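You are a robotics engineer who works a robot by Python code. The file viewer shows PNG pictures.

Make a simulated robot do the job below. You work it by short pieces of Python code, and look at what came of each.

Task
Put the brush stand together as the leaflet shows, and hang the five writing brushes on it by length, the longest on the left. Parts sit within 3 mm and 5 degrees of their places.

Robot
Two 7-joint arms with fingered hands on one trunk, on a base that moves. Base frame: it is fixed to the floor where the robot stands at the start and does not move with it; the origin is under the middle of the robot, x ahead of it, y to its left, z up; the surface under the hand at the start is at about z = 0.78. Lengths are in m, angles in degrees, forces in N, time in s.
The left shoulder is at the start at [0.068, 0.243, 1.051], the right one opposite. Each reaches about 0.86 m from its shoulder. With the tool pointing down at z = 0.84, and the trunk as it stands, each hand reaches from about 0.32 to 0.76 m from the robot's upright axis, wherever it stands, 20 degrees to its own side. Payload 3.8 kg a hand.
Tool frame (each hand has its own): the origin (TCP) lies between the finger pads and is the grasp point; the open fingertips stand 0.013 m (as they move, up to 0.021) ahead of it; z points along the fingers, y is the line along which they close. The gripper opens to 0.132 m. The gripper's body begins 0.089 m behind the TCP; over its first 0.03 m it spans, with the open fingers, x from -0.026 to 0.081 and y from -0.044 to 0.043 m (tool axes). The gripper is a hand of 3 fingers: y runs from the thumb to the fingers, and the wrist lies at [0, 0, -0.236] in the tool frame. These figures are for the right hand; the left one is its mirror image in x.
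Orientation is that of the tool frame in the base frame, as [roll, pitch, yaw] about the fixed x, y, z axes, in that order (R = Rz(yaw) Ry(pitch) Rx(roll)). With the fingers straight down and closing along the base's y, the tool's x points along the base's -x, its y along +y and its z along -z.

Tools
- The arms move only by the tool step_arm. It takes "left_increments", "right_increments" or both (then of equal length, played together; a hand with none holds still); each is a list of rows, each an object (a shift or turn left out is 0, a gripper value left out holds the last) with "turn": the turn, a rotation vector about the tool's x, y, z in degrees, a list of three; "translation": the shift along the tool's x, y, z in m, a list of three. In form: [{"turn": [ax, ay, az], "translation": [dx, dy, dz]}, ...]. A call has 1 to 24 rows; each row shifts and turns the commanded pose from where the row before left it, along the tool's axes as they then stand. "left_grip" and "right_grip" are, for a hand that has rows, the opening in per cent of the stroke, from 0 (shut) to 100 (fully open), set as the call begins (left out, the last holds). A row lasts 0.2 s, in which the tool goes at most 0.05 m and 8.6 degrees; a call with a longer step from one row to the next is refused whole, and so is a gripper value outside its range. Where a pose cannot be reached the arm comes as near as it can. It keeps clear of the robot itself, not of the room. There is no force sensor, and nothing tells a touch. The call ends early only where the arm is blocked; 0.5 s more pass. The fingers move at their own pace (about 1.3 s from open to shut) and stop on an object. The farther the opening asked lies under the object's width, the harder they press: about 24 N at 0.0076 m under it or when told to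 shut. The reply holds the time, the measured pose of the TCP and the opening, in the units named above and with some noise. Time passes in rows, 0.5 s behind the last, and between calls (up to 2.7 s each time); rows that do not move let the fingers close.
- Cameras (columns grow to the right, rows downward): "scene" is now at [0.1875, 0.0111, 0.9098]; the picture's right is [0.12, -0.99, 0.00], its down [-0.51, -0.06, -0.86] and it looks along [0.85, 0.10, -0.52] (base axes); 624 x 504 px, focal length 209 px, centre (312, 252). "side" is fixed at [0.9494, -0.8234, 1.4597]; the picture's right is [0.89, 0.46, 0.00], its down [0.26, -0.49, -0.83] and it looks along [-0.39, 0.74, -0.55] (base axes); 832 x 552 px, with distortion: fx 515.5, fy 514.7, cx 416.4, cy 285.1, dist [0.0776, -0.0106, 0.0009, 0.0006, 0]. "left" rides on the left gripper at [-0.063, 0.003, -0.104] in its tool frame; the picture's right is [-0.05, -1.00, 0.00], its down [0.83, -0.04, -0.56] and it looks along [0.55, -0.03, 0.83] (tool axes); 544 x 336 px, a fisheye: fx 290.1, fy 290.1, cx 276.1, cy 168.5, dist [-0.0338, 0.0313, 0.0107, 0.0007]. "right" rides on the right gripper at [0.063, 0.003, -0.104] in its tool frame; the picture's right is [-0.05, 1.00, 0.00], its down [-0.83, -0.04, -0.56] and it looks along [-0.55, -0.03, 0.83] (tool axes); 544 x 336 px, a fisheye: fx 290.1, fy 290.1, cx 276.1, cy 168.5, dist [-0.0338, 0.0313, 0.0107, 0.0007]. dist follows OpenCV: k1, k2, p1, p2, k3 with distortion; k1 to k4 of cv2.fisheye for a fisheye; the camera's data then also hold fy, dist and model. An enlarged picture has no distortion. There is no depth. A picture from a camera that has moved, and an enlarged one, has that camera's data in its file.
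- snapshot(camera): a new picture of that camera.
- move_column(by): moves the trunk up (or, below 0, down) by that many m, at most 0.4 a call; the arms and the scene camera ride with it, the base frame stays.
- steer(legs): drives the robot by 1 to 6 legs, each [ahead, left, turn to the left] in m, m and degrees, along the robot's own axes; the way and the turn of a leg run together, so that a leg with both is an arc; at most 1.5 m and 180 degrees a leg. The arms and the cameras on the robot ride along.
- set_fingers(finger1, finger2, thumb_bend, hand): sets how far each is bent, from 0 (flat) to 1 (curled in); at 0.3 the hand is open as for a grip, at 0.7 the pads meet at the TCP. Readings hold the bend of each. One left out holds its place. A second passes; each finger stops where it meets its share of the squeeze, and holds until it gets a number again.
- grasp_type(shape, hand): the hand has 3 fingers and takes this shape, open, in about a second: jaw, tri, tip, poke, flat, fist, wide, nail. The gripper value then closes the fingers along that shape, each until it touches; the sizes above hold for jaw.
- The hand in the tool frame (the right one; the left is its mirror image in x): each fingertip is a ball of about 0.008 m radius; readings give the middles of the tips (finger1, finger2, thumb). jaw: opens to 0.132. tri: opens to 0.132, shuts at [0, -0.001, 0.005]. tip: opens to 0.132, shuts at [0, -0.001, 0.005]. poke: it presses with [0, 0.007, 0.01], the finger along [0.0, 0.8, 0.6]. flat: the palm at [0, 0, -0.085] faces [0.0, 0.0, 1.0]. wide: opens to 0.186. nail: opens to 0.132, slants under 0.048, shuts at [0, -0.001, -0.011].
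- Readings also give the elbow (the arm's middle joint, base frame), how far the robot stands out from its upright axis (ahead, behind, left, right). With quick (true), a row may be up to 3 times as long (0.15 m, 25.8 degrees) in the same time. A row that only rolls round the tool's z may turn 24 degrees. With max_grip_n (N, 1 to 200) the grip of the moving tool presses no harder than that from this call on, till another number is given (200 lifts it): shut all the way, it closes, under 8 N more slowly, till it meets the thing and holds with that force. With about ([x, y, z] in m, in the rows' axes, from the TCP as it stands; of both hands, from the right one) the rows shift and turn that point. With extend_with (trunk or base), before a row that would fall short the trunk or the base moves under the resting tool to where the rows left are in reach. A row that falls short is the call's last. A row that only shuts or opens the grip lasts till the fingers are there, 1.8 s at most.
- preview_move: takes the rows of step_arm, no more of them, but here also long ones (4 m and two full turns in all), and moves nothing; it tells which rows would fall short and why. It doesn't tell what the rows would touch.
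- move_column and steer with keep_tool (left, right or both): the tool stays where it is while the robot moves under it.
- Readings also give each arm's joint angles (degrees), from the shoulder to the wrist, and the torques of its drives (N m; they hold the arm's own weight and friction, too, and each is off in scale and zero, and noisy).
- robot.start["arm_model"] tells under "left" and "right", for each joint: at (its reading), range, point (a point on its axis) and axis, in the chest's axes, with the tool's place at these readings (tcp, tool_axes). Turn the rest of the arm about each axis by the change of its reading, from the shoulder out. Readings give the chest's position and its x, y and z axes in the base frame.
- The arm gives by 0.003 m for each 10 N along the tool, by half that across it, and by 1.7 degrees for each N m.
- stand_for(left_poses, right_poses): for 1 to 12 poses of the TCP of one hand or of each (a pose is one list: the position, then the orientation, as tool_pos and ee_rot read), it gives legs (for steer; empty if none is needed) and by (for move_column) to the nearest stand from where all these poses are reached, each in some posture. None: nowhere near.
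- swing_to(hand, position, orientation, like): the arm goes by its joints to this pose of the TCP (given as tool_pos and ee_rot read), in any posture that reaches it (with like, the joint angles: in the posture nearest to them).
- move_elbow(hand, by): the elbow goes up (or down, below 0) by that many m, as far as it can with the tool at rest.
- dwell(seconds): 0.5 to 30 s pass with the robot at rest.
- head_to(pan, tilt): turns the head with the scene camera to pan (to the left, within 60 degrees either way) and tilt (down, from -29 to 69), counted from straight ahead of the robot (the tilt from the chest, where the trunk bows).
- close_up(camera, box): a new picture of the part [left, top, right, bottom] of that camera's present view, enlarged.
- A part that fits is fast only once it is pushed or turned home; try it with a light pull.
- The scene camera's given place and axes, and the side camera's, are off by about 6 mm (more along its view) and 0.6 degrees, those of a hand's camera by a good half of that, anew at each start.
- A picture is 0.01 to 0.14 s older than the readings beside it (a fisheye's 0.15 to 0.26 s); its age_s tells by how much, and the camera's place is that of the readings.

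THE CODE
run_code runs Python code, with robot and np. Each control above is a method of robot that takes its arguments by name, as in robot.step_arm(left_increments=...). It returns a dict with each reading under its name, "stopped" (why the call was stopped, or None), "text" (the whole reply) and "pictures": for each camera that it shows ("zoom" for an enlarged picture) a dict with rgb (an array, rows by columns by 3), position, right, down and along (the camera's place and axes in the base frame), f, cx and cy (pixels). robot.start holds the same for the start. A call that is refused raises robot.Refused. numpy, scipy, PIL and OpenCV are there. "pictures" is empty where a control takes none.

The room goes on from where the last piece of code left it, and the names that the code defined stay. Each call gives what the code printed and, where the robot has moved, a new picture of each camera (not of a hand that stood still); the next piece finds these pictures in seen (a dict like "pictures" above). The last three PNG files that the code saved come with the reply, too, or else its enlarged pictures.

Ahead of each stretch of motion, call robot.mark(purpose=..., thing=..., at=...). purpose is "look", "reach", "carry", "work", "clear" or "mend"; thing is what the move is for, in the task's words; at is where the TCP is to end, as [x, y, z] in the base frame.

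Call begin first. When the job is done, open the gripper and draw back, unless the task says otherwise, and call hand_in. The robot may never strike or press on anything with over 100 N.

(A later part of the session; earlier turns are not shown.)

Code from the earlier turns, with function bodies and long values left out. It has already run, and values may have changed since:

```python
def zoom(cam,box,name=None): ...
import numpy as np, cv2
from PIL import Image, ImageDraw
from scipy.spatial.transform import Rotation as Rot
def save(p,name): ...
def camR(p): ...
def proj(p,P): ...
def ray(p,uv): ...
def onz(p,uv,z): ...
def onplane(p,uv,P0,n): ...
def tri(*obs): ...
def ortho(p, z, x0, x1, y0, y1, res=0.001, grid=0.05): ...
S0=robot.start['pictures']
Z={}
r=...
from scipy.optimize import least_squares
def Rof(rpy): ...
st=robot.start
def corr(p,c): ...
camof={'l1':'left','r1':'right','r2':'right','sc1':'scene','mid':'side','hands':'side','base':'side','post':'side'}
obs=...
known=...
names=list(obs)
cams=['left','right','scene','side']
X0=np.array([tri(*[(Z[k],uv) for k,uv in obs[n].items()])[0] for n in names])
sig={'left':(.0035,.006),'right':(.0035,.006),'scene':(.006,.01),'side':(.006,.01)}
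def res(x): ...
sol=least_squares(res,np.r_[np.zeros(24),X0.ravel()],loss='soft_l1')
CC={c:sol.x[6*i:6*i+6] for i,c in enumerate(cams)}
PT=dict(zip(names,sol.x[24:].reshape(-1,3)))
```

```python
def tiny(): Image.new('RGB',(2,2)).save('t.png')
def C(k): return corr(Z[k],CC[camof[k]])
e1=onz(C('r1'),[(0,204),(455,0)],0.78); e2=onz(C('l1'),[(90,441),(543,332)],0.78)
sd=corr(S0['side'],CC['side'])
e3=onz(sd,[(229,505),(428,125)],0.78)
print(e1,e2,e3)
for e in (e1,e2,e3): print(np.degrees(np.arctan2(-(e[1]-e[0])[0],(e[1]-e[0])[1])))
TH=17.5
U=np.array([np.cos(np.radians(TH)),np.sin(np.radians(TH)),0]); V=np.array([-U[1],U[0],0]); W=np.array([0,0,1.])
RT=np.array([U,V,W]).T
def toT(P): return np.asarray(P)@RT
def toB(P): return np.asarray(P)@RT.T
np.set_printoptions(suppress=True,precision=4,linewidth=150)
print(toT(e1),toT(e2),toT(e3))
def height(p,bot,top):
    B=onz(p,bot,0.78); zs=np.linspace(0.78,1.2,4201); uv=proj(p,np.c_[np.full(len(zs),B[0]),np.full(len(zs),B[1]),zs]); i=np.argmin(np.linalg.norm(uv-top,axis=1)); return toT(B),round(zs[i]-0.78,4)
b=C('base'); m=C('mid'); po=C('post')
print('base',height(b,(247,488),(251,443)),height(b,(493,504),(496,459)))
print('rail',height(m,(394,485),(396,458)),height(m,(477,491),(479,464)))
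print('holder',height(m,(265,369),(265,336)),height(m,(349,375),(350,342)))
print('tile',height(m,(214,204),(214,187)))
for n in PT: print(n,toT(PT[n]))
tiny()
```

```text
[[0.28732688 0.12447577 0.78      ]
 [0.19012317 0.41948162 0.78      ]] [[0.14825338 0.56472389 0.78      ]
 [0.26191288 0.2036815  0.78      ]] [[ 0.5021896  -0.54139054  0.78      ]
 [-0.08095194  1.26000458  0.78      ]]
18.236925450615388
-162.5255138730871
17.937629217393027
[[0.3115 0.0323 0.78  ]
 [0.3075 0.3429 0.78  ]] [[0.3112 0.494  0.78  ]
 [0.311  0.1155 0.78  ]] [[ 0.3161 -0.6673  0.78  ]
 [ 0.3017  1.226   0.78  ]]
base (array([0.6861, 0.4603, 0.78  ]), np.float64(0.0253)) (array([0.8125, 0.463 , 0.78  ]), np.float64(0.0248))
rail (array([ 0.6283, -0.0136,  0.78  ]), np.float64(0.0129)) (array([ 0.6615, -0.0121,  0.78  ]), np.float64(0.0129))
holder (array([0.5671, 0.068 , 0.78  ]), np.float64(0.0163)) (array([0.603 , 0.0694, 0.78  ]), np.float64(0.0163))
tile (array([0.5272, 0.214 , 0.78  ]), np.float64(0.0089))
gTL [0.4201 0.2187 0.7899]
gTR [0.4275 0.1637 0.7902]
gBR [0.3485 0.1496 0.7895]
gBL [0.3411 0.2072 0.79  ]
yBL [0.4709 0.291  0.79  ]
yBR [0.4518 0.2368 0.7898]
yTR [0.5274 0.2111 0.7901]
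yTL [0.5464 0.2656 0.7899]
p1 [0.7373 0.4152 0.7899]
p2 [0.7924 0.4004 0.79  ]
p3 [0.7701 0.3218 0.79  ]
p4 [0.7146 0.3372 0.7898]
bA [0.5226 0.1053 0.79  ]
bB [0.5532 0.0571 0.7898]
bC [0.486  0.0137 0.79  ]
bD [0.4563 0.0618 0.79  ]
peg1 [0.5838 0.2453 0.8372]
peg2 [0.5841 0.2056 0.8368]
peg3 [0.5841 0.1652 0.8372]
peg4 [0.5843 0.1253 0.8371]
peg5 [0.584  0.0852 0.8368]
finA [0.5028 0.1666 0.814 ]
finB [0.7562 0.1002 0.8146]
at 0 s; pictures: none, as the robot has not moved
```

```python
TH=18.0
U=np.array([np.cos(np.radians(TH)),np.sin(np.radians(TH)),0]); V=np.array([-U[1],U[0],0]); RT=np.array([U,V,W]).T
def camT(p):
    q=dict(p)
    for k in ('position','right','down','along'): q[k]=toT(p[k])
    return q
def ZT(cam,box,name=None):
    p=zoom(cam,box,name); return camT(corr(p,CC[cam]))
b=camT(C('base')); m=camT(C('mid')); po=camT(C('post'))
print('base top',onz(b,[(251,443),(496,459),(465,214),(259,204)],0.805))
print('mortise near',onz(b,[(381,431),(413,432),(411,419),(380,417)],0.805))
print('mortise far',onz(b,[(370,232),(398,233),(397,224),(370,223)],0.805))
print('slots',onz(b,[(386,411),(407,412),(403,370),(384,369),(383,362),(400,324),(381,317),(397,280),(378,274),(394,239)],0.805))
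print('rail',onz(m,[(396,458),(479,464),(524,90),(456,85)],0.793))
print('rail holes',onz(m,[(414,441),(465,445),(467,419),(418,415),(465,116),(506,118),(508,100),(467,98)],0.793))
print('post1',onz(po,[(350,123),(399,126),(411,46),(362,44)],0.804),onz(po,[(299,421),(343,424),(392,131),(353,129)],0.802),onz(po,[(306,508)],0.792),onz(po,[(377,31),(406,32)],0.80))
print('post2',onz(b,[(243,165),(271,170),(237,175),(262,179),(390,55),(408,58),(420,50)],0.80))
print('beam',onz(m,[(546,201),(612,206),(574,305),(571,367),(568,433),(565,504)],0.802),onz(po,[(640,125)],0.802))
print('red',onz(b,[(204,311),(185,462),(183,487)],0.787))
sd=camT(corr(S0['side'],CC['side']))
save(ortho(sd,0.785,0.25,0.95,-0.75,1.4,0.0013,0.1),'a.png')
```

```text
base top [[0.6897 0.4551 0.805 ]
 [0.8145 0.456  0.805 ]
 [0.8133 0.8289 0.805 ]
 [0.6883 0.8255 0.805 ]]
mortise near [[0.7567 0.4824 0.805 ]
 [0.7732 0.484  0.805 ]
 [0.7726 0.5012 0.805 ]
 [0.7565 0.5011 0.805 ]]
mortise far [[0.7553 0.7866 0.805 ]
 [0.772  0.7878 0.805 ]
 [0.7717 0.8037 0.805 ]
 [0.7555 0.8027 0.805 ]]
slots [[0.7597 0.5098 0.805 ]
 [0.7707 0.5104 0.805 ]
 [0.77   0.569  0.805 ]
 [0.7597 0.5687 0.805 ]
 [0.7594 0.5788 0.805 ]
 [0.7699 0.6375 0.805 ]
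 [0.7595 0.6465 0.805 ]
 [0.7697 0.7074 0.805 ]
 [0.7589 0.7154 0.805 ]
 [0.7694 0.7768 0.805 ]]
rail [[ 0.628  -0.0193  0.793 ]
 [ 0.6611 -0.0181  0.793 ]
 [ 0.6683  0.3299  0.793 ]
 [ 0.635   0.3299  0.793 ]]
rail holes [[ 0.6344 -0.0052  0.793 ]
 [ 0.6549 -0.0047  0.793 ]
 [ 0.6548  0.0155  0.793 ]
 [ 0.6348  0.0152  0.793 ]
 [ 0.641   0.296   0.793 ]
 [ 0.6607  0.2972  0.793 ]
 [ 0.661   0.3173  0.793 ]
 [ 0.6411  0.3161  0.793 ]]
post1 [[ 0.5559 -0.1338  0.804 ]
 [ 0.5796 -0.1323  0.804 ]
 [ 0.5782 -0.0604  0.804 ]
 [ 0.5534 -0.0627  0.804 ]] [[ 0.5611 -0.3475  0.802 ]
 [ 0.5791 -0.3462  0.802 ]
 [ 0.5765 -0.1343  0.802 ]
 [ 0.5577 -0.1358  0.802 ]] [[ 0.5696 -0.3867  0.792 ]] [[ 0.559  -0.0429  0.8   ]
 [ 0.5738 -0.0413  0.8   ]]
post2 [[0.6773 0.9129 0.8   ]
 [0.6952 0.9062 0.8   ]
 [0.6739 0.8927 0.8   ]
 [0.6898 0.8877 0.8   ]
 [0.7753 1.1692 0.8   ]
 [0.7877 1.1642 0.8   ]
 [0.7965 1.1849 0.8   ]]
beam [[ 0.6815  0.1962  0.802 ]
 [ 0.7111  0.1964  0.802 ]
 [ 0.6957  0.1019  0.802 ]
 [ 0.6953  0.0492  0.802 ]
 [ 0.6951 -0.0032  0.802 ]
 [ 0.6949 -0.0557  0.802 ]] [[ 0.6945 -0.1088  0.802 ]]
red [[0.6603 0.6859 0.787 ]
 [0.6568 0.4662 0.787 ]
 [0.6569 0.4341 0.787 ]]
at 0 s; pictures: a.png
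```

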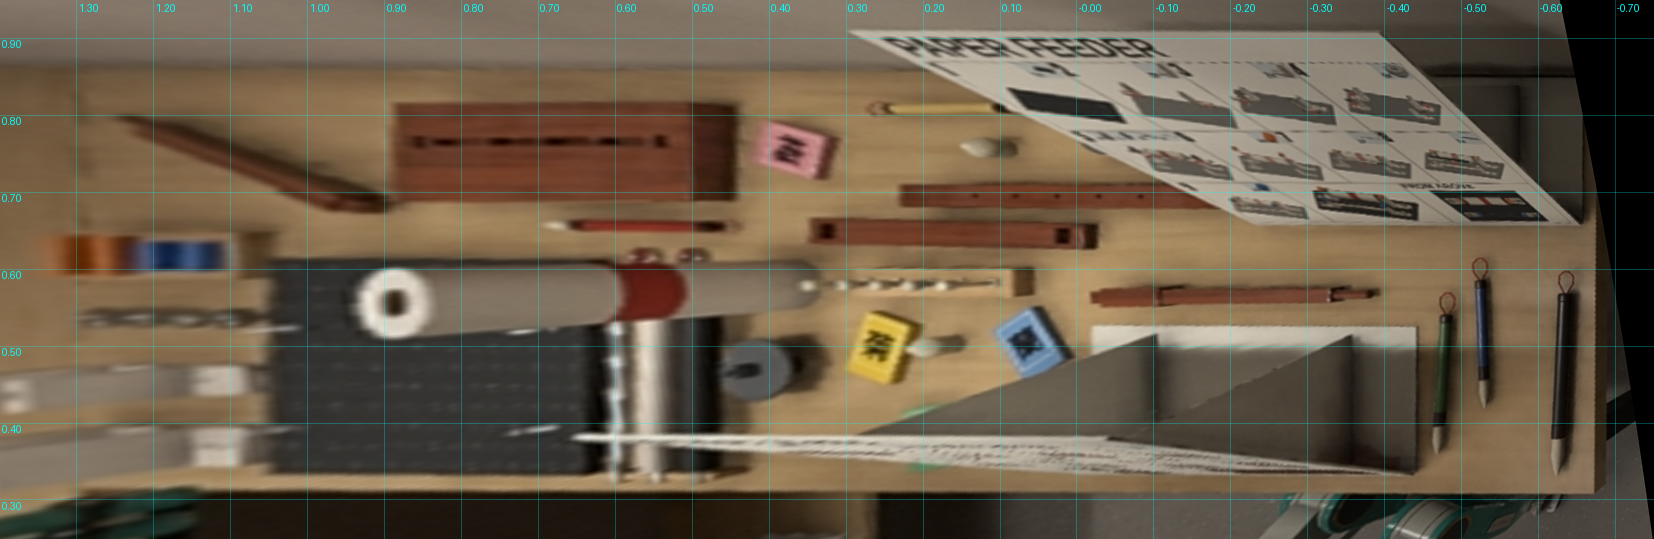

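```python
rt=camT(corr(S0['right'],CC['right'])); sc=camT(corr(S0['scene'],CC['scene'])); lf=camT(corr(S0['left'],CC['left']))
print('leaflet TL',tri((sd,(423,173)),(rt,(408,211))))
print('leaflet TR',tri((sd,(381,275)),(rt,(79,281))))
print('leaflet BL',tri((sc,(240,287)),(rt,(323,14))),'BR',tri((sc,(601,245)),(sd,(305,388))))
print('leaf2',onz(sd,(475,530),0.78))
print('roll',height(corr(S0['side'],CC['side']),(475,208),(477,151)))
print('feet',onz(lf,[(320,108),(362,97),(420,100)],0.03))
print('cabinet',onz(lf,[(478,178),(497,75)],0.0), onz(sc,[(520,468)],0.0),onz(sc,[(466,440),(398,332)],0.0))
r=robot.preview_move(right_increments=[{'translation':[0,0,0.05]}]); print(r)
r=robot.stand_for(right_poses=[list(toB([0.568,-0.15,0.795]))+[180,0,108]]); print(r)
```

```text
leaflet TL (array([ 0.4863, -0.0193,  1.0449]), [1.4, 1.4])
leaflet TR (array([ 0.4876, -0.4393,  1.0441]), [1.0, 1.0])
leaflet BL (array([ 0.3386, -0.0145,  0.7833]), [0.5, 0.5]) BR (array([ 0.334 , -0.4371,  0.7838]), [3.6, 3.6])
leaf2 [ 0.6601 -0.6506  0.78  ]
roll (array([0.584 , 0.3929, 0.78  ]), np.float64(0.1778))
feet [[-0.0095  0.1597  0.03  ]
 [-0.0003 -0.0257  0.03  ]
 [-0.0668 -0.2969  0.03  ]]
cabinet [[-0.6493 -0.7231  0.    ]
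 [-0.0205 -0.7729  0.    ]] [[ 0.2505 -0.7232  0.    ]] [[ 0.3414 -0.6135  0.    ]
 [ 0.777  -0.6205 -0.    ]]
{'stopped': None, 'text': 'every row is in reach\nright fingertips at the last pose, as now bent (base frame): [[0.359, 0.099, 1.06], [0.383, 0.099, 1.06], [0.371, -0.05, 1.061]]', 'every row is in reach': '', 'right fingertips at the last pose, as now bent (base frame)': [[0.359, 0.099, 1.06], [0.383, 0.099, 1.06], [0.371, -0.05, 1.061]], 'pictures': {}}
{'stopped': None, 'text': 'legs: [[0.075, 0.0, 0.0]]\nby: 0.0', 'legs': [[0.075, 0.0, 0.0]], 'by': 0.0, 'pictures': {}}
at 0 s; pictures: scene, side
```

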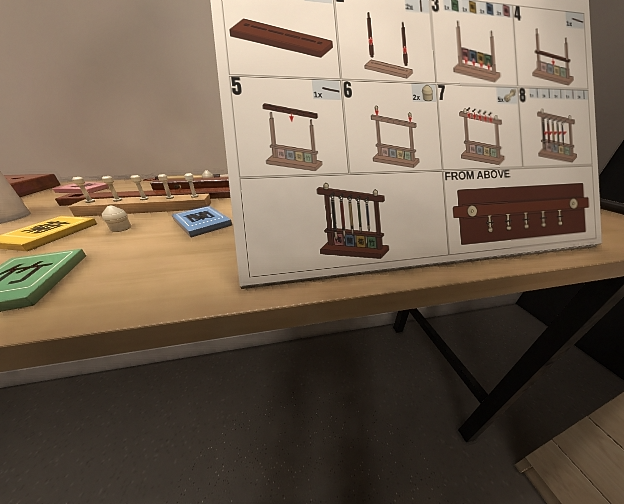

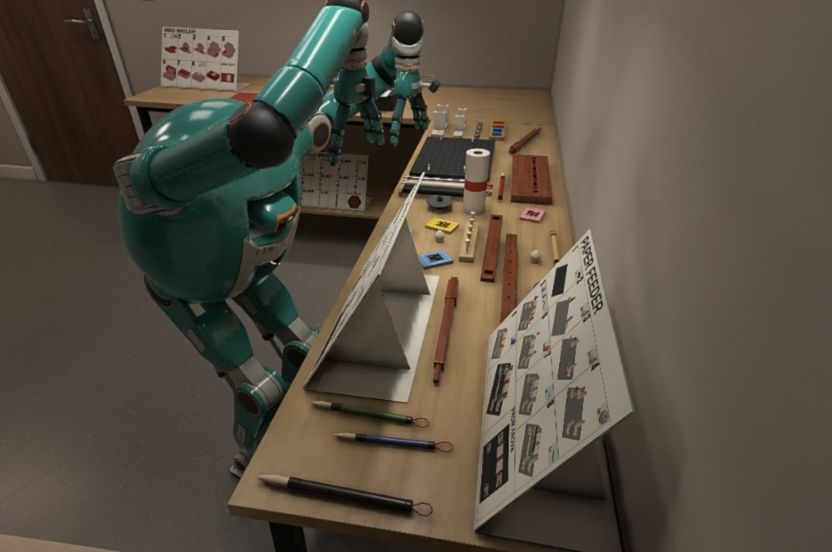

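```python
lib2=r'''
from scipy.optimize import least_squares
from scipy.spatial.transform import Slerp
AM=robot.start['arm_model']
def fk(h,q,chest=None):
    """returns tcp,R,(shoulder,elbow,wrist) in the table frame"""
    a=AM[h]; R=np.eye(3); t=np.zeros(3); pts=[]
    for i in range(7):
        p=np.array(a['point'][i]); ax=np.array(a['axis'][i]); ax=ax/np.linalg.norm(ax)
        pts.append(R@p+t)
        Ri=Rot.from_rotvec(ax*np.radians(q[i]-a['at'][i])).as_matrix()
        t=R@(p-Ri@p)+t; R=R@Ri
    cp,cR=chest if chest is not None else chestT()
    tcp=R@np.array(a['tcp'])+t; Rt=R@np.array(a['tool_axes']).T
    return cp+cR@tcp, cR@Rt, np.array([cp+cR@pts[i] for i in (1,3,5)])
def chestT(r=None):
    r=r or ST
    return toT(r['chest position']), RT.T@np.array(r['chest axes']).T
def chest_at(u,v,hd=0,r=None):
    r=r or ST; cp,cR=chestT(r); x,y,a=r['robot x, y, heading']; o=toT([x,y,0]); Rz=Rot.from_euler('z',hd-(a-TH),degrees=True).as_matrix()
    return np.array([u,v,0])+Rz@(cp-o), Rz@cR
def ik(h,p,R,q0,chest=None,wq=0.0003,elbow=None,we=0.02):
    lo,hi=np.array(AM[h]['range']).T; q0=np.clip(q0,lo+0.5,hi-0.5)
    def f(q):
        t,Rt,J=fk(h,q,chest)
        o=[(t-p)*10,Rot.from_matrix(Rt@R.T).as_rotvec()*3,(q-q0)*wq]
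        if elbow is not None: o.append((J[1]-elbow)*we*10)
        return np.concatenate(o)
    s=least_squares(f,q0,bounds=(lo,hi),x_scale=30); t,Rt,J=fk(h,s.x,chest)
    return s.x,np.linalg.norm(t-p),np.degrees(Rot.from_matrix(Rt@R.T).magnitude()),J
def ik_all(h,p,R,chest=None,n=25,seed=0):
    rng=np.random.default_rng(seed); lo,hi=np.array(AM[h]['range']).T; out=[]
    for i in range(n):
        q,e,a,J=ik(h,p,R,lo+(hi-lo)*rng.random(7),chest,wq=0.00002)
        if e<0.002 and a<0.5: out.append((q,J))
    return out
def frame(z,x=None,y=None):
    z=np.array(z,float); z/=np.linalg.norm(z)
    if x is not None:
        x=np.array(x,float); x-=z*(x@z); x/=np.linalg.norm(x); y=np.cross(z,x)
    else:
        y=np.array(y,float); y-=z*(y@z); y/=np.linalg.norm(y); x=np.cross(y,z)
    return np.array([x,y,z]).T
def rot(ax,deg):
    ax=np.array(ax,float); return Rot.from_rotvec(ax/np.linalg.norm(ax)*np.radians(deg)).as_matrix()
def segdist(a,b,c,d):
    s=np.linspace(0,1,40)[:,None]; P=a+(b-a)*s; Q=np.array(c)+(np.array(d)-np.array(c))*np.linspace(0,1,80)[:,None]
    return np.linalg.norm(P[:,None]-Q[None],axis=2).min()
def meas(h,r=None):
    r=r or ST
    return toT(r[h+'_tool_pos']), RT.T@Rof(r[h+'_ee_rot'])
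eU,eV,eW=np.eye(3)
'''
open('lib2.py','w').write(lib2); exec(lib2)
ST=dict(robot.start)
for h in ('left','right'):
    print(fk(h,ST[h+'_joint angles']),meas(h),toT(ST[h+'_elbow']))
ch=chest_at(0.05,0.05); ch=(ch[0]+[0,0,0.1],ch[1])
L1=([0.487,-0.02,1.045],[0.487,-0.44,1.045])
for h,x in (('right',-eV),):
    for q,J in sorted(ik_all(h,np.array([0.568,-0.22,0.795]),frame(-eW,x),ch,40),key=lambda a:a[1][1][2]):
        print(q.round(0),J[1].round(2),round(segdist(J[1],J[2],*L1),3))
```

```text
(array([0.4044, 0.2391, 1.0492]), array([[-0.9514,  0.3079, -0.0004],
       [ 0.3079,  0.9514, -0.0004],
       [ 0.0003, -0.0005, -1.    ]]), array([[0.1397, 0.21  , 1.0518],
       [0.2953, 0.4787, 1.1436],
       [0.4045, 0.2392, 1.2855]])) (array([0.4043, 0.239 , 1.0481]), array([[-0.9516,  0.3074,  0.0011],
       [ 0.3074,  0.9516, -0.0022],
       [-0.0017, -0.0017, -1.    ]])) [0.2948 0.4783 1.1419]
(array([ 0.3606, -0.0909,  1.1156]), array([[-0.9504,  0.3109, -0.0006],
       [ 0.3109,  0.9505, -0.0006],
       [ 0.0004, -0.0007, -1.    ]]), array([[ 0.0131, -0.2482,  1.0777],
       [ 0.2901, -0.3463,  1.2136],
       [ 0.3607, -0.0907,  1.352 ]])) (array([ 0.3609, -0.0908,  1.115 ]), array([[-0.9511,  0.309 , -0.0005],
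       [ 0.309 ,  0.9511, -0.0017],
       [ 0.    , -0.0017, -1.    ]])) [ 0.2909 -0.3463  1.2156]
[  55.   36.   -8.   96. -140.  115.   27.] [ 0.31 -0.33  0.93] 0.043
[  55.   36.   -8.   96. -140.  115.   27.] [ 0.31 -0.33  0.93] 0.043
[  72.  -13.   49.   97.  -40. -115.  145.] [ 0.33 -0.07  0.93] 0.045
[ 72. -13.  50.  97. 140. 115. -36.] [ 0.33 -0.07  0.93] 0.045
[  58.   46.  -20.   97.   53. -107. -145.] [ 0.32 -0.37  0.96] 0.035
[  58.   46.  -20.   97.   53. -107. -145.] [ 0.32 -0.37  0.96] 0.035
[  58.   47.  -21.   97. -127.  106.   36.] [ 0.32 -0.37  0.97] 0.034
[  58.   48.  -21.   97. -126.  105.   36.] [ 0.32 -0.37  0.97] 0.033
[  61.   54.  -30.   97. -119.   99.   40.] [ 0.33 -0.39  1.  ] 0.025
[  68.   62.  -43.   97.   69.  -90. -135.] [ 0.34 -0.41  1.04] 0.011
[108. -21. 103.  98. 109.  85. -56.] [0.38 0.01 1.07] 0.002
[113. -20. 111.  98. -75. -80. 123.] [0.39 0.01 1.09] 0.011
[117. -18. 117.  98. -78. -76. 122.] [0.39 0.01 1.11] 0.019
[120. -17. 120.  98. -79. -74. 121.] [0.4  0.01 1.12] 0.024
[  88.   70.  -75.   98.   82.  -73. -131.] [ 0.36 -0.42  1.12] 0.021
[  90.   71.  -77.   98.   83.  -71. -131.] [ 0.36 -0.41  1.13] 0.023
[ 93.  71. -81.  98. -96.  69.  50.] [ 0.37 -0.41  1.14] 0.026
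[ 95.  71. -84.  98. -95.  68.  50.] [ 0.37 -0.41  1.15] 0.028
[ 108.   71. -102.   98.  -88.   59.   50.] [ 0.38 -0.4   1.18] 0.041
[ 108.   71. -103.   98.  -88.   59.   50.] [ 0.38 -0.4   1.19] 0.041
[135.  -3. 147.  97.  84.  52. -60.] [ 0.42 -0.03  1.21] 0.054
[135.  -3. 147.  97.  84.  52. -60.] [ 0.42 -0.03  1.21] 0.054
[ 122.   66. -124.   98.  -79.   48.   48.] [ 0.4  -0.37  1.23] 0.052
[ 135.   56. -147.   97.  -60.   33.   40.] [ 0.42 -0.31  1.27] 0.062
at 0 s; pictures: none, as the robot has not moved
```

```python
p=ZT('side',[180,0,450,180])
I=Image.fromarray(p['rgb']); d=ImageDraw.Draw(I)
for h in ('left','right'):
    t,R,J=fk(h,ST[h+'_joint angles'])
    for a,b_ in ((J[0],J[1]),(J[1],J[2]),(J[2],t-R[:,2]*0.1)):
        for s in np.linspace(0,1,5):
            X=a+(b_-a)*s; uv=proj(p,X); rr=0.035*p['f']/((X-p['position'])@p['along'])
            d.ellipse([uv[0]-rr,uv[1]-rr,uv[0]+rr,uv[1]+rr],outline='yellow')
I.save('a.png')
for (u,v,hd) in ((0.05,0.05,0),(0.07,0.1,0),(0.07,0.2,0),(0.05,0.1,-18),(0.07,0.2,-18),(0.07,-0.1,0)):
  ch=chest_at(u,v,hd); ch=(ch[0]+[0,0,0.1],ch[1])
  for vv in (-0.2,):
    q,e,a,J=ik('right',np.array([0.568,vv,0.795]),frame(-eW,-eV),np.array([130,60,-135,97,-70,40,45.]),ch,wq=0.00001,elbow=np.array([0.45,-0.2,1.5]),we=0.01)
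    print(u,v,hd,vv,q.round(0),round(e,4),J[1].round(2),round(segdist(J[1],J[2],*L1),3))
```

```text
0.05 0.05 0 -0.2 [ 136.   53. -147.   97.  -60.   32.   42.] 0.0 [ 0.42 -0.3   1.27] 0.063
0.07 0.1 0 -0.2 [ 135.   63. -147.  101.  -67.   34.   42.] 0.0 [ 0.42 -0.3   1.27] 0.062
0.07 0.2 0 -0.2 [ 131.   74. -147.   94.  -63.   37.   23.] 0.0 [ 0.38 -0.25  1.26] 0.054
0.05 0.1 -18 -0.2 [ 134.   30. -147.   75.  -33.   39.   15.] 0.0 [ 0.36 -0.24  1.25] 0.05
0.07 0.2 -18 -0.2 [ 131.   42. -147.   75.  -37.   40.    6.] 0.0 [ 0.36 -0.2   1.24] 0.048
0.07 -0.1 0 -0.2 [ 141.   30. -147.   97.  -48.   27.   55.] 0.0 [ 0.46 -0.31  1.29] 0.07
at 0 s; pictures: a.png
```

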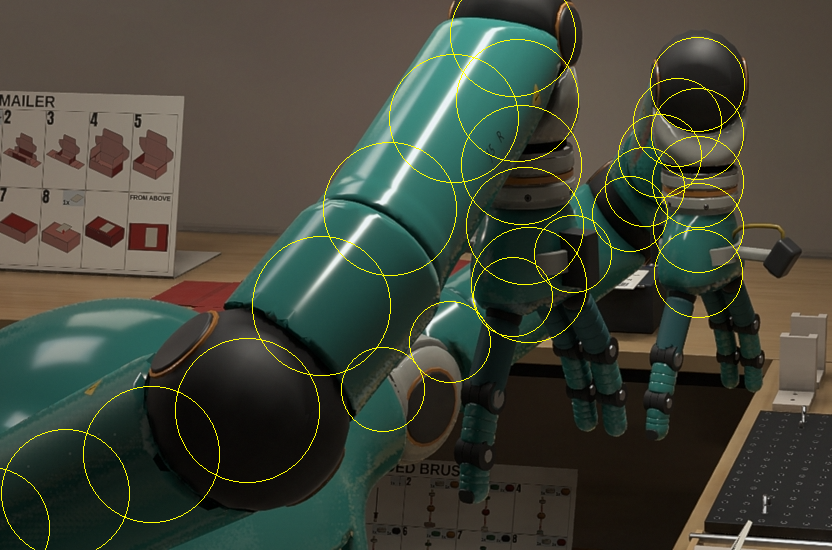

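```python
lib3=r'''
CMD={}; LOG=[]
def upd(r,reset=False):
    global ST
    ST={**ST,**{k:v for k,v in r.items() if k not in('pictures','text')}}; LOG.append(dict(ST))
    if r.get('stopped'): print('STOPPED:',r['stopped'])
    if reset:
        for h in (('left','right') if reset is True else (reset,)): CMD[h]=meas(h)
    return r
def rdeg(R): return np.degrees(Rot.from_matrix(R).as_rotvec())
def show(*hs):
    for h in hs or ('left','right'):
        p,R=meas(h); cp,cR=CMD[h]
        print(h,'p',p.round(4),'err mm',((p-cp)*1000).round(1),'deg',rdeg(R@cR.T).round(2),'w',ST[h+'_gripper_width'],'q',np.round(ST[h+'_joint angles']).astype(int),'elb',toT(ST[h+'_elbow']).round(2))
def where():
    x,y,a=ST['robot x, y, heading']; cp,cR=chestT()
    print('robot',toT([x,y,0])[:2],round(a-TH,1),'chest',cp,'pitch',round(np.degrees(np.arcsin(-cR[2,0])),1),ST['trunk travel left (down, up)'],ST['stands out'],'t',ST['clock'])
def dense(start,wps,blend=0.35,vmax=0.045,wmax=8.0):
    """wps: (p,R[,speed factor]); corners rounded"""
    P=[(np.array(start[0],float),start[1],1.0)]
    for w in wps: P.append((np.array(w[0],float),P[-1][1] if len(w)<2 or w[1] is None else w[1],w[2] if len(w)>2 else 1.0))
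    def lerp(a,b,s): return (a[0]+(b[0]-a[0])*s, Rot.from_rotvec(Rot.from_matrix(b[1]@a[1].T).as_rotvec()*s).as_matrix()@a[1])
    out=[]; n=len(P)-1; L=[max(np.linalg.norm(P[i+1][0]-P[i][0]),1e-6) for i in range(n)]
    bl=[0]+[min(L[i],L[i+1])*blend for i in range(n-1)]+[0]
    for i in range(n):
        s0=bl[i]/L[i]; s1=1-bl[i+1]/L[i]
        for s in np.linspace(s0,s1,30): out.append(lerp(P[i],P[i+1],s)+(P[i+1][2],))
        if i<n-1:
            a=lerp(P[i],P[i+1],s1); c=lerp(P[i+1],P[i+2],bl[i+1]/L[i+1])
            for s in np.linspace(0,1,14)[1:-1]: out.append(lerp(lerp(a,P[i+1],s),lerp(P[i+1],c,s),s)+(P[i+1][2]*(1-s)+P[i+2][2]*s,))
    T=[0]
    for a,b in zip(out[:-1],out[1:]): T.append(T[-1]+max(np.linalg.norm(b[0]-a[0])/vmax,np.degrees(Rot.from_matrix(b[1]@a[1].T).magnitude())/wmax,1e-7)/b[2])
    return out,np.array(T),lerp
def sample(start,wps,n=None,**kw):
    out,T,lerp=dense(start,wps,**kw); tot=T[-1]
    N=max(n or 0,int(np.ceil(tot+ (1.0 if tot>1.5 else 0))),1)
    w=np.ones(N)
    if N>=3: w[0]=w[-1]=0.5
    ts=np.cumsum(w)/w.sum()*tot; poses=[]
    for t in ts:
        i=min(np.searchsorted(T,t-1e-9),len(T)-1); i=max(i,1); poses.append(lerp(out[i-1],out[i],np.clip((t-T[i-1])/(T[i]-T[i-1]),0,1)))
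    return poses
def rows_of(start,poses):
    rows=[]; p,R=start
    for q,Q in poses:
        rows.append({'translation':[float(x) for x in R.T@(q-p)],'turn':[float(x) for x in rdeg(R.T@Q)]}); p,R=q,Q
    return rows
def plan(left=None,right=None,n=None,**kw):
    W_={h:w for h,w in (('left',left),('right',right)) if w is not None}
    N=max([len(sample(CMD[h],w,n,**kw)) for h,w in W_.items()])
    return {h:sample(CMD[h],w,N,**kw) for h,w in W_.items()}
def play(P,lg=None,rg=None,force=None,hold=0,quiet=False,**kw):
    P={h:list(v)+[v[-1]]*hold for h,v in P.items()}
    N=len(next(iter(P.values()))); k=int(np.ceil(N/24)); sz=int(np.ceil(N/k))
    for i in range(0,N,sz):
        a=dict(kw)
        for h,ps in P.items():
            a[h+'_increments']=rows_of(CMD[h],ps[i:i+sz]); g=lg if h=='left' else rg
            if g is not None and i==0: a[h+'_grip']=float(np.clip(g/0.132*100,0,100))
        if force is not None and i==0: a['max_grip_n']=force
        r=upd(robot.step_arm(**a))
        for h,ps in P.items(): CMD[h]=ps[i:i+sz][-1]
        bad=[h for h in P if np.linalg.norm(meas(h)[0]-CMD[h][0])>0.012 or np.linalg.norm(rdeg(meas(h)[1]@CMD[h][1].T))>4]
        if r.get('stopped') or bad or 'short' in r['text']:
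            print('!!',[l for l in r['text'].split('\n') if ':' not in l or 'short' in l or 'row' in l]); show(*P)
            for h in P: CMD[h]=meas(h)
            raise RuntimeError('move ended early')
    if not quiet: show(*P)
    return r
def go(left=None,right=None,lg=None,rg=None,force=None,hold=0,n=None,quiet=False,**kw):
    return play(plan(left,right,n,**kw),lg,rg,force,hold,quiet)
def grip(h,w,force=None):
    return play({h:[CMD[h]]},lg=w,rg=w,force=force)
def mark(purpose,thing,at): robot.mark(purpose=purpose,thing=thing,at=[float(x) for x in toB(at)])
def drive(u,v,hd=0,via=(),**kw):
    x,y,a=ST['robot x, y, heading']; p=toT([x,y,0])[:2]; a=a-TH; legs=[]
    for (uu,vv,hh) in list(via)+[(u,v,hd)]:
        d=np.array([uu,vv])-p; da=np.radians(hh-a); m=np.radians(a)+da/2; k=1 if abs(da)<1e-6 else (da/2)/np.sin(da/2)
        legs.append([float(k*(d[0]*np.cos(m)+d[1]*np.sin(m))),float(k*(-d[0]*np.sin(m)+d[1]*np.cos(m))),float(hh-a)]); p=np.array([uu,vv]); a=hh
    r=upd(robot.steer(legs=legs,**kw),True); where(); return r
def follow(h,poses,q=None,chest=None):
    q=np.array(q if q is not None else ST[h+'_joint angles'],float); out=[]
    for p,R in poses:
        q,e,a,J=ik(h,p,R,q,chest); out.append((q,e,a,J))
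    return out
'''
open('lib3.py','w').write(lib3); exec(lib3)
for h in ('left','right'): CMD[h]=meas(h)
mark('reach','post',[0.568,-0.22,0.795])
r=upd(robot.move_column(by=0.11),True); where(); show()
```

```text
robot [ 0.0012 -0.0017] -18.0 chest [-0.0073  0.0031  1.1761] pitch 9.6 [-0.473, 0.008] [0.426, 0.28, 0.578, 0.313] t 1.9
left p [0.4065 0.2385 1.1565] err mm [0. 0. 0.] deg [0. 0. 0.] w 0.1318 q [ 12 126  18 114 -50  91 -56] elb [0.2  0.46 1.37]
right p [ 0.3621 -0.0903  1.2218] err mm [0. 0. 0.] deg [0. 0. 0.] w 0.132 q [ 118   31  -52   84  110 -115   -3] elb [ 0.24 -0.33  1.33]
at 2 s; pictures: scene, right, left, side
```

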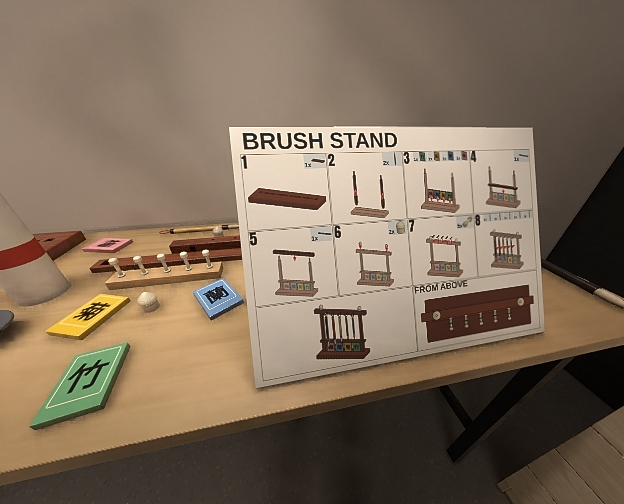

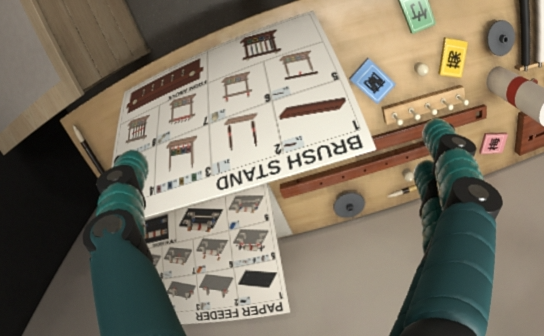

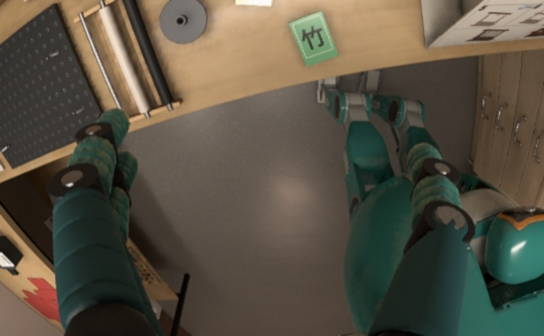

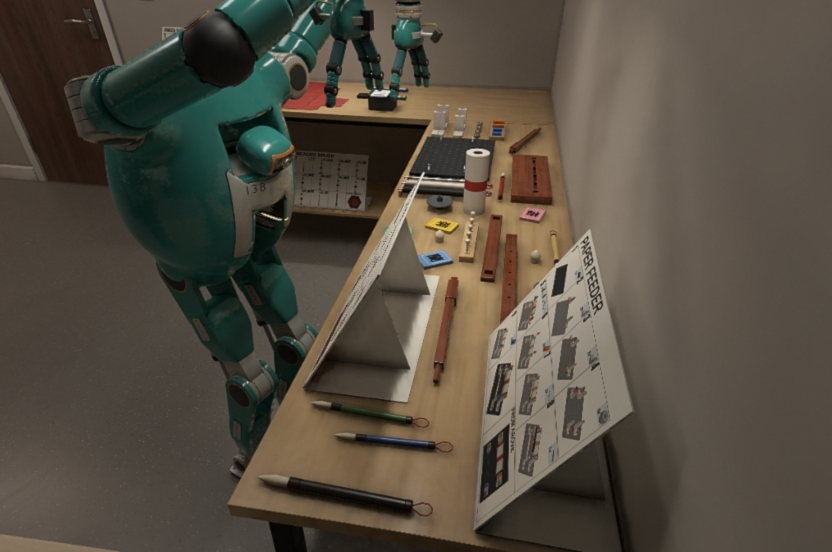

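```python
S1=dict(seen); print(toT(seen['scene']['position']),toT(seen['scene']['along']))
for (u,v,hd) in ((0.09,0.0,0),(0.09,0.1,0),(0.09,-0.05,0)):
  ch=chest_at(u,v,hd)
  for vv in (-0.2,):
    q,e,a,J=ik('right',np.array([0.568,vv,0.795]),frame(-eW,-eV),np.array([130,60,-135,97,110,-40,-135.]),ch,wq=0.00001,elbow=np.array([0.45,-0.2,1.5]),we=0.01)
    print(u,v,hd,vv,q.round(0),round(e,4),J[1].round(2),round(segdist(J[1],J[2],*L1),3))
ch=chest_at(0.09,0.0,0)
for q,J in sorted(ik_all('right',np.array([0.568,-0.2,0.795]),frame(-eW,-eV),ch,20),key=lambda a:a[1][1][2]):
    print(q.round(0),J[1].round(2),round(segdist(J[1],J[2],*L1),3))
print('insert')
ch=chest_at(0.09,0.66,0)
for q,J in sorted(ik_all('right',np.array([0.7645,0.492,0.98]),frame(eU,eW),ch,14),key=lambda a:a[1][1][2]):
    print(q.round(0),J[1].round(2))
zoom('scene',[240,148,420,225],'a.png'); zoom('scene',[400,148,545,222],'b.png')
```

```text
[ 0.1971 -0.052   1.0509] [ 0.8381 -0.1683 -0.5189]
0.09 0.0 0 -0.2 [ 116.   36. -147.   91.  134.  -28. -141.] 0.0 [ 0.43 -0.28  1.28] 0.065
0.09 0.1 0 -0.2 [ 112.   50. -147.   90.  129.  -31. -151.] 0.0 [ 0.41 -0.26  1.28] 0.061
0.09 -0.05 0 -0.2 [ 118.   28. -147.   89.  140.  -28. -139.] 0.0 [ 0.43 -0.29  1.28] 0.065
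[ 52. -23.  41.  91. 140. 110. -25.] [ 0.3  -0.1   0.95] 0.036
[  46.   33.  -28.   91.   46. -106. -141.] [ 0.33 -0.37  0.97] 0.034
[  47.   34.  -30.   91. -132.  105.   40.] [ 0.33 -0.37  0.97] 0.032
[  51.   40.  -40.   91. -123.   98.   46.] [ 0.34 -0.39  1.01] 0.023
[  56.   45.  -49.   92.   63.  -92. -131.] [ 0.35 -0.41  1.03] 0.013
[112. -23. 139.  91.  93.  62. -48.] [ 0.37 -0.03  1.17] 0.036
[  89.   54. -100.   92.  -90.   60.   57.] [ 0.4  -0.4   1.18] 0.044
[116. -19. 147.  91.  88.  56. -48.] [ 0.38 -0.04  1.2 ] 0.043
[ 116.   36. -147.   91.  -46.   28.   39.] [ 0.43 -0.28  1.28] 0.065
[ 116.   36. -147.   91.  -46.   28.   39.] [ 0.43 -0.28  1.28] 0.065
insert
[ 32.  -6.   5.  94. 164.  25. -82.] [0.25 0.47 0.88]
[ 32.   9. -11.  94. -31. -32. 131.] [0.26 0.39 0.89]
[ 45.  36. -42.  95. -35. -50. 172.] [0.32 0.28 0.97]
[  69.   49.  -79.   96.  -28.  -65. -159.] [0.38 0.25 1.08]
[  77.   50.  -91.   96.  -25.  -69. -151.] [0.4  0.26 1.12]
[  93.   46. -114.   96.  163.   74.   44.] [0.42 0.3  1.18]
at 2 s; pictures: a.png, b.png
```

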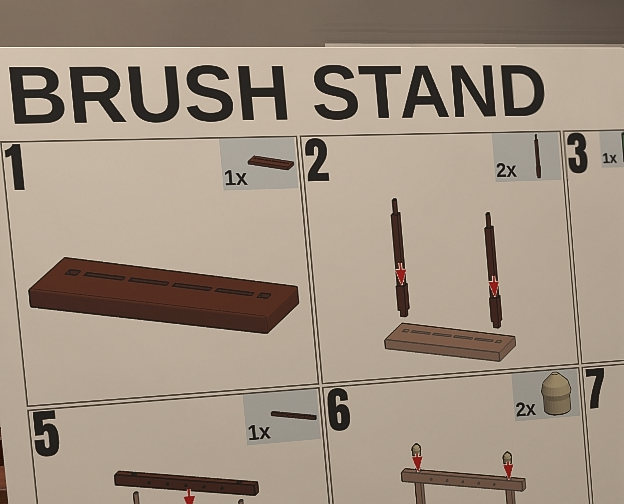

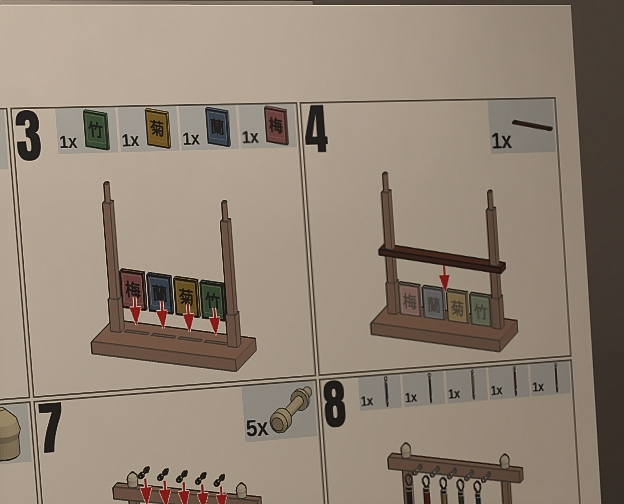

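```python
drive(0.085,0.0,0)
show()
Rg=frame(-eW,-eV)
P=plan(right=[([0.568,-0.2,1.12],Rg),([0.568,-0.2,1.0],Rg)])
for (q,e,a,J),(p,R) in list(zip(follow('right',P['right']),P['right']))[::3]: print(p.round(3),q.round(0),round(e,4),J[1].round(2))
print(len(P['right']))
```

```text
robot [0.0853 0.0034] 0.0 chest [0.0754 0.0018 1.1769] pitch 9.5 [-0.473, 0.009] [0.424, 0.28, 0.578, 0.313] t 3.7
left p [0.3963 0.3559 1.1572] err mm [0. 0. 0.] deg [0. 0. 0.] w 0.1318 q [ 12 126  18 114 -50  91 -56] elb [0.14 0.5  1.37]
right p [0.4563 0.0286 1.2243] err mm [0. 0. 0.] deg [0. 0. 0.] w 0.132 q [ 118   31  -52   84  110 -115   -3] elb [ 0.42 -0.23  1.32]
[0.461 0.019 1.22 ] [ 117.   33.  -53.   85.  110. -115.   -7.] 0.0 [ 0.42 -0.24  1.32]
[ 0.49  -0.039  1.193] [ 110.   41.  -52.   91.  108. -115.  -36.] 0.0 [ 0.42 -0.3   1.3 ]
[ 0.518 -0.098  1.167] [ 103.   48.  -51.   93.  104. -115.  -67.] 0.0 [ 0.41 -0.34  1.27]
[ 0.547 -0.156  1.14 ] [  97.   54.  -50.   93.  100. -114.  -99.] 0.0 [ 0.4  -0.38  1.25]
[ 0.568 -0.2    1.064] [  87.   58.  -51.   95.   93. -108. -124.] 0.0 [ 0.39 -0.42  1.21]
15
at 4 s; pictures: scene, right, left, side
```

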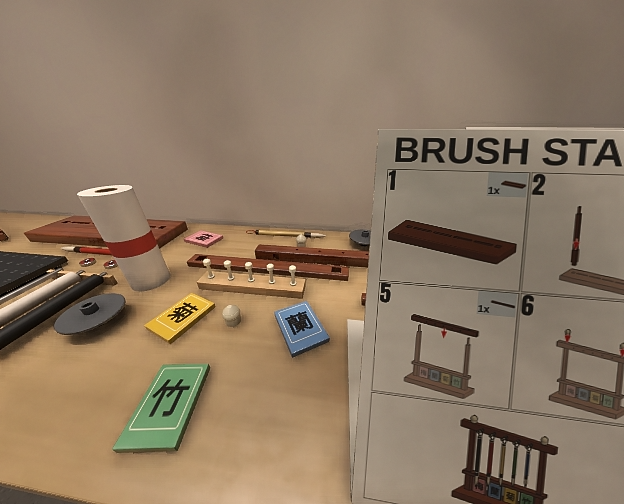

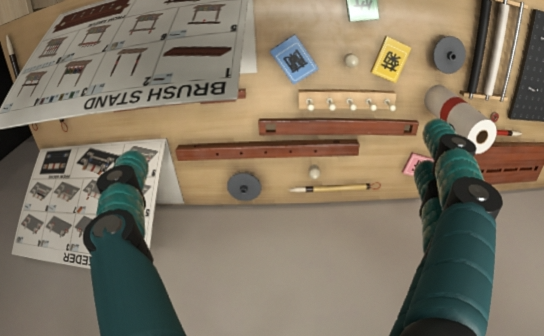

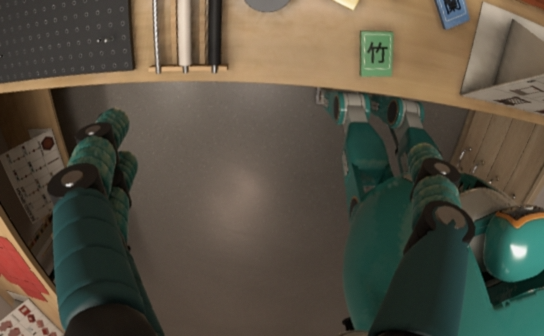

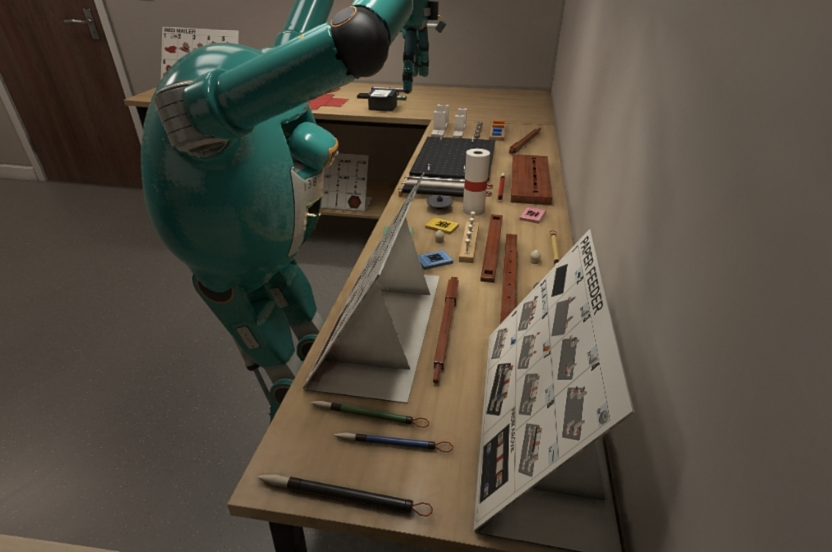

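```python
RAW=[]
def keep(cam,box,tag,name=None):
    p=zoom(cam,box,name); p['cam']=cam; p['tag']=tag; p['st']=dict(ST); RAW.append(p); return p
for bx in ([230,0,420,117],[240,90,430,207],[150,110,340,227],[370,60,544,180]): keep('right',bx,'s2')
keep('scene',[120,210,350,400],'s2'); keep('scene',[20,180,230,330],'s2'); keep('left',[300,0,480,111],'s2')
r=go(right=[([0.568,-0.2,1.13],Rg),([0.568,-0.2,0.97],Rg)],rg=0.05); where()
tiny()
```

```text
right p [ 0.5657 -0.1962  0.9709] err mm [-2.3  3.8  0.9] deg [0.3 0.1 0. ] w 0.049 q [  89   62  -71   99   94  -88 -123] elb [ 0.38 -0.43  1.21]
robot [0.0855 0.0034] 0.0 chest [0.0758 0.002  1.1764] pitch 9.7 [-0.473, 0.009] [0.55, 0.28, 0.579, 0.501] t 7.4
at 7 s; pictures: scene, right, side
```

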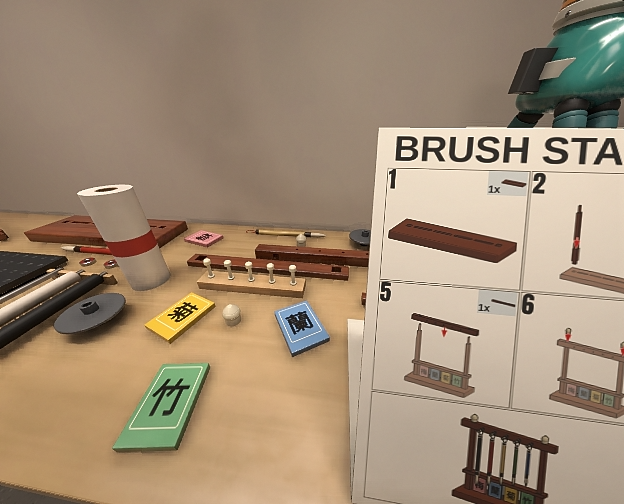

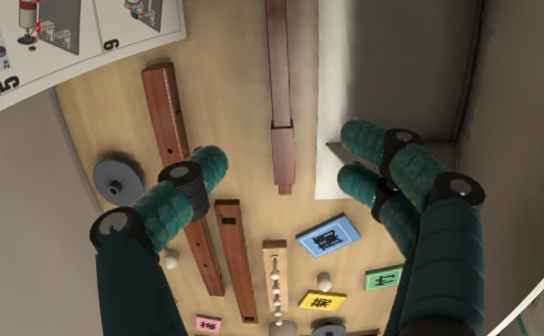

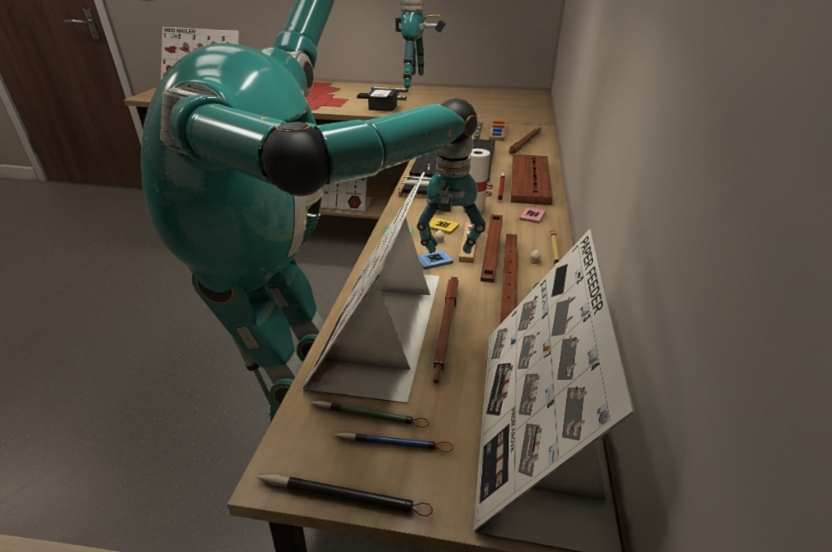

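```python
def T_(p): return camT(corr(p,CC[p['cam']]))
a=keep('right',[190,10,380,200],'s3','a.png'); b_=keep('right',[280,200,420,320],'s3'); c=keep('right',[130,50,290,330],'s3','c.png'); keep('right',[180,230,300,336],'s3')
save(ortho(T_(a),0.80,0.53,0.61,-0.30,-0.02,0.0003,0.01),'b.png')
r=upd(robot.move_elbow(hand='right',by=0.13)); show('right')
```

```text
right p [ 0.5657 -0.1965  0.9705] err mm [-2.3  3.5  0.5] deg [0.3 0.1 0. ] w 0.049 q [ 122   59 -120   98  117  -61 -132] elb [ 0.37 -0.38  1.34]
at 9 s; pictures: scene, side, a.png, c.png, b.png
```

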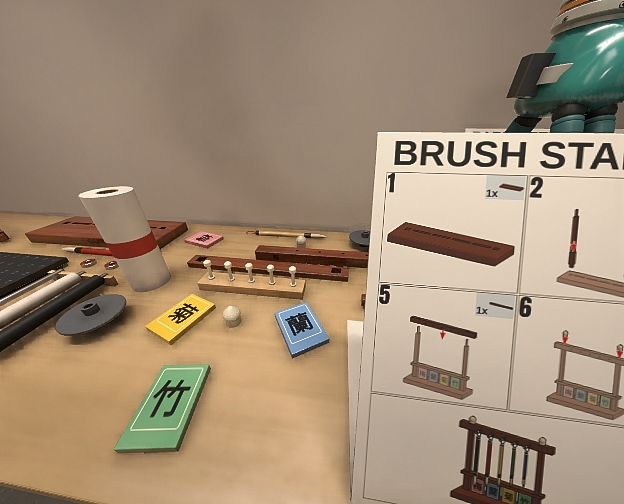

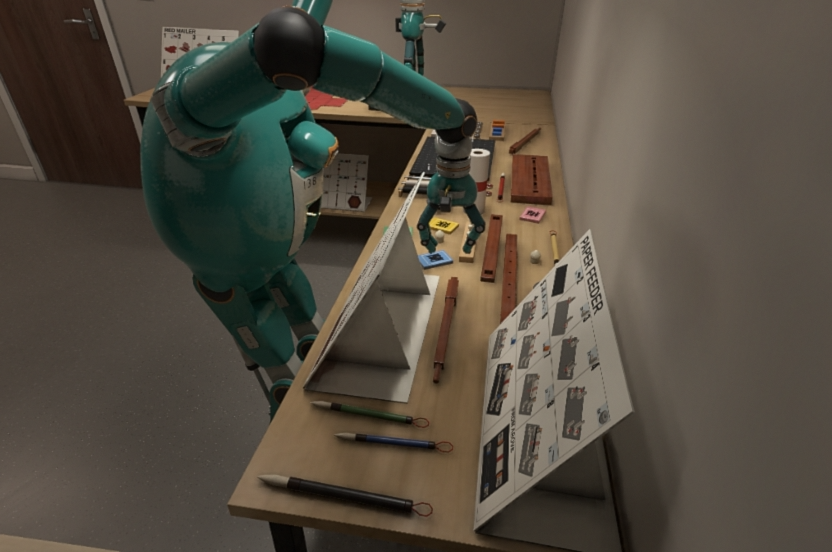

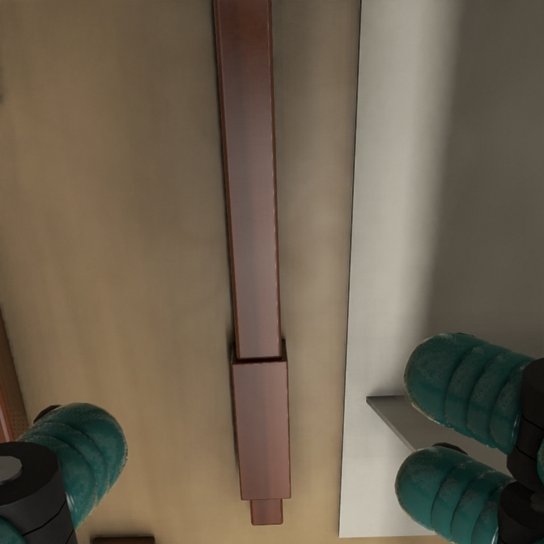

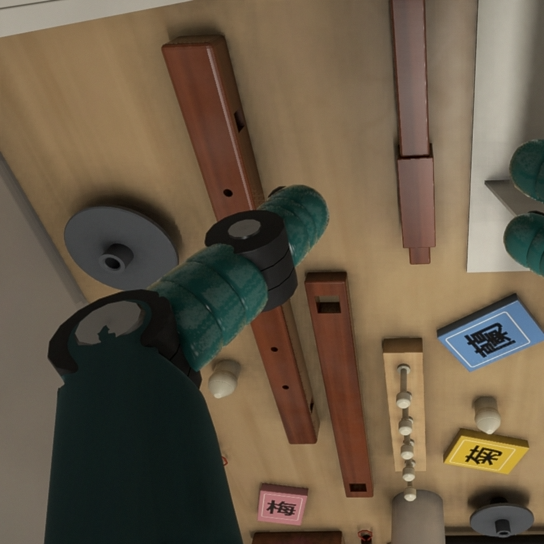

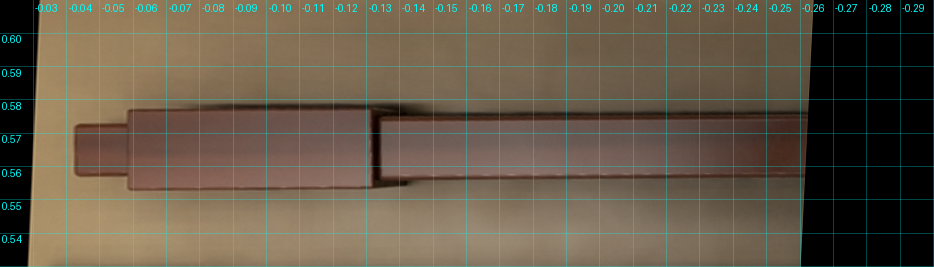

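```python
where()
def resync(h,k=1.0):
    CMD[h]=meas(h)
CMD['right']=(meas('right')[0],meas('right')[1])
Rg=rot(eW,0.5)@frame(-eW,-eV)
r=go(right=[([0.5665,-0.21,0.87],Rg)],rg=0.04)
t,R,J=fk('right',ST['right_joint angles']); print(J,segdist(J[1],J[2],*L1))
fl=follow('right',sample(CMD['right'],[([0.5665,-0.21,0.795],Rg)])); J=fl[-1][3]; print(fl[-1][0].round(),segdist(J[1],J[2],*L1))
print(ST['right_fingertips'],ST['right_bend'])
```

```text
robot [0.0854 0.0034] 0.0 chest [0.0747 0.0022 1.1777] pitch 9.1 [-0.473, 0.009] [0.55, 0.28, 0.576, 0.463] t 9.2
right p [ 0.5692 -0.2122  0.8678] err mm [ 2.7 -2.2 -2.2] deg [-0.1 -0.   0. ] w 0.0404 q [ 112   54 -123   95  110  -50 -131] elb [ 0.4  -0.37  1.29]
[[ 0.1181 -0.2328  1.1972]
 [ 0.396  -0.3734  1.2855]
 [ 0.5692 -0.2117  1.1031]] 0.09964587088394264
[ 104.   49. -125.   91.  107.  -44. -129.] 0.05617722433682055
[[0.0123, 0.0276, 0.0047], [-0.0121, 0.0271, 0.005], [-0.0003, -0.0297, 0.004]] [0.58, 0.58, 0.58]
at 10 s; pictures: scene, right, side
```

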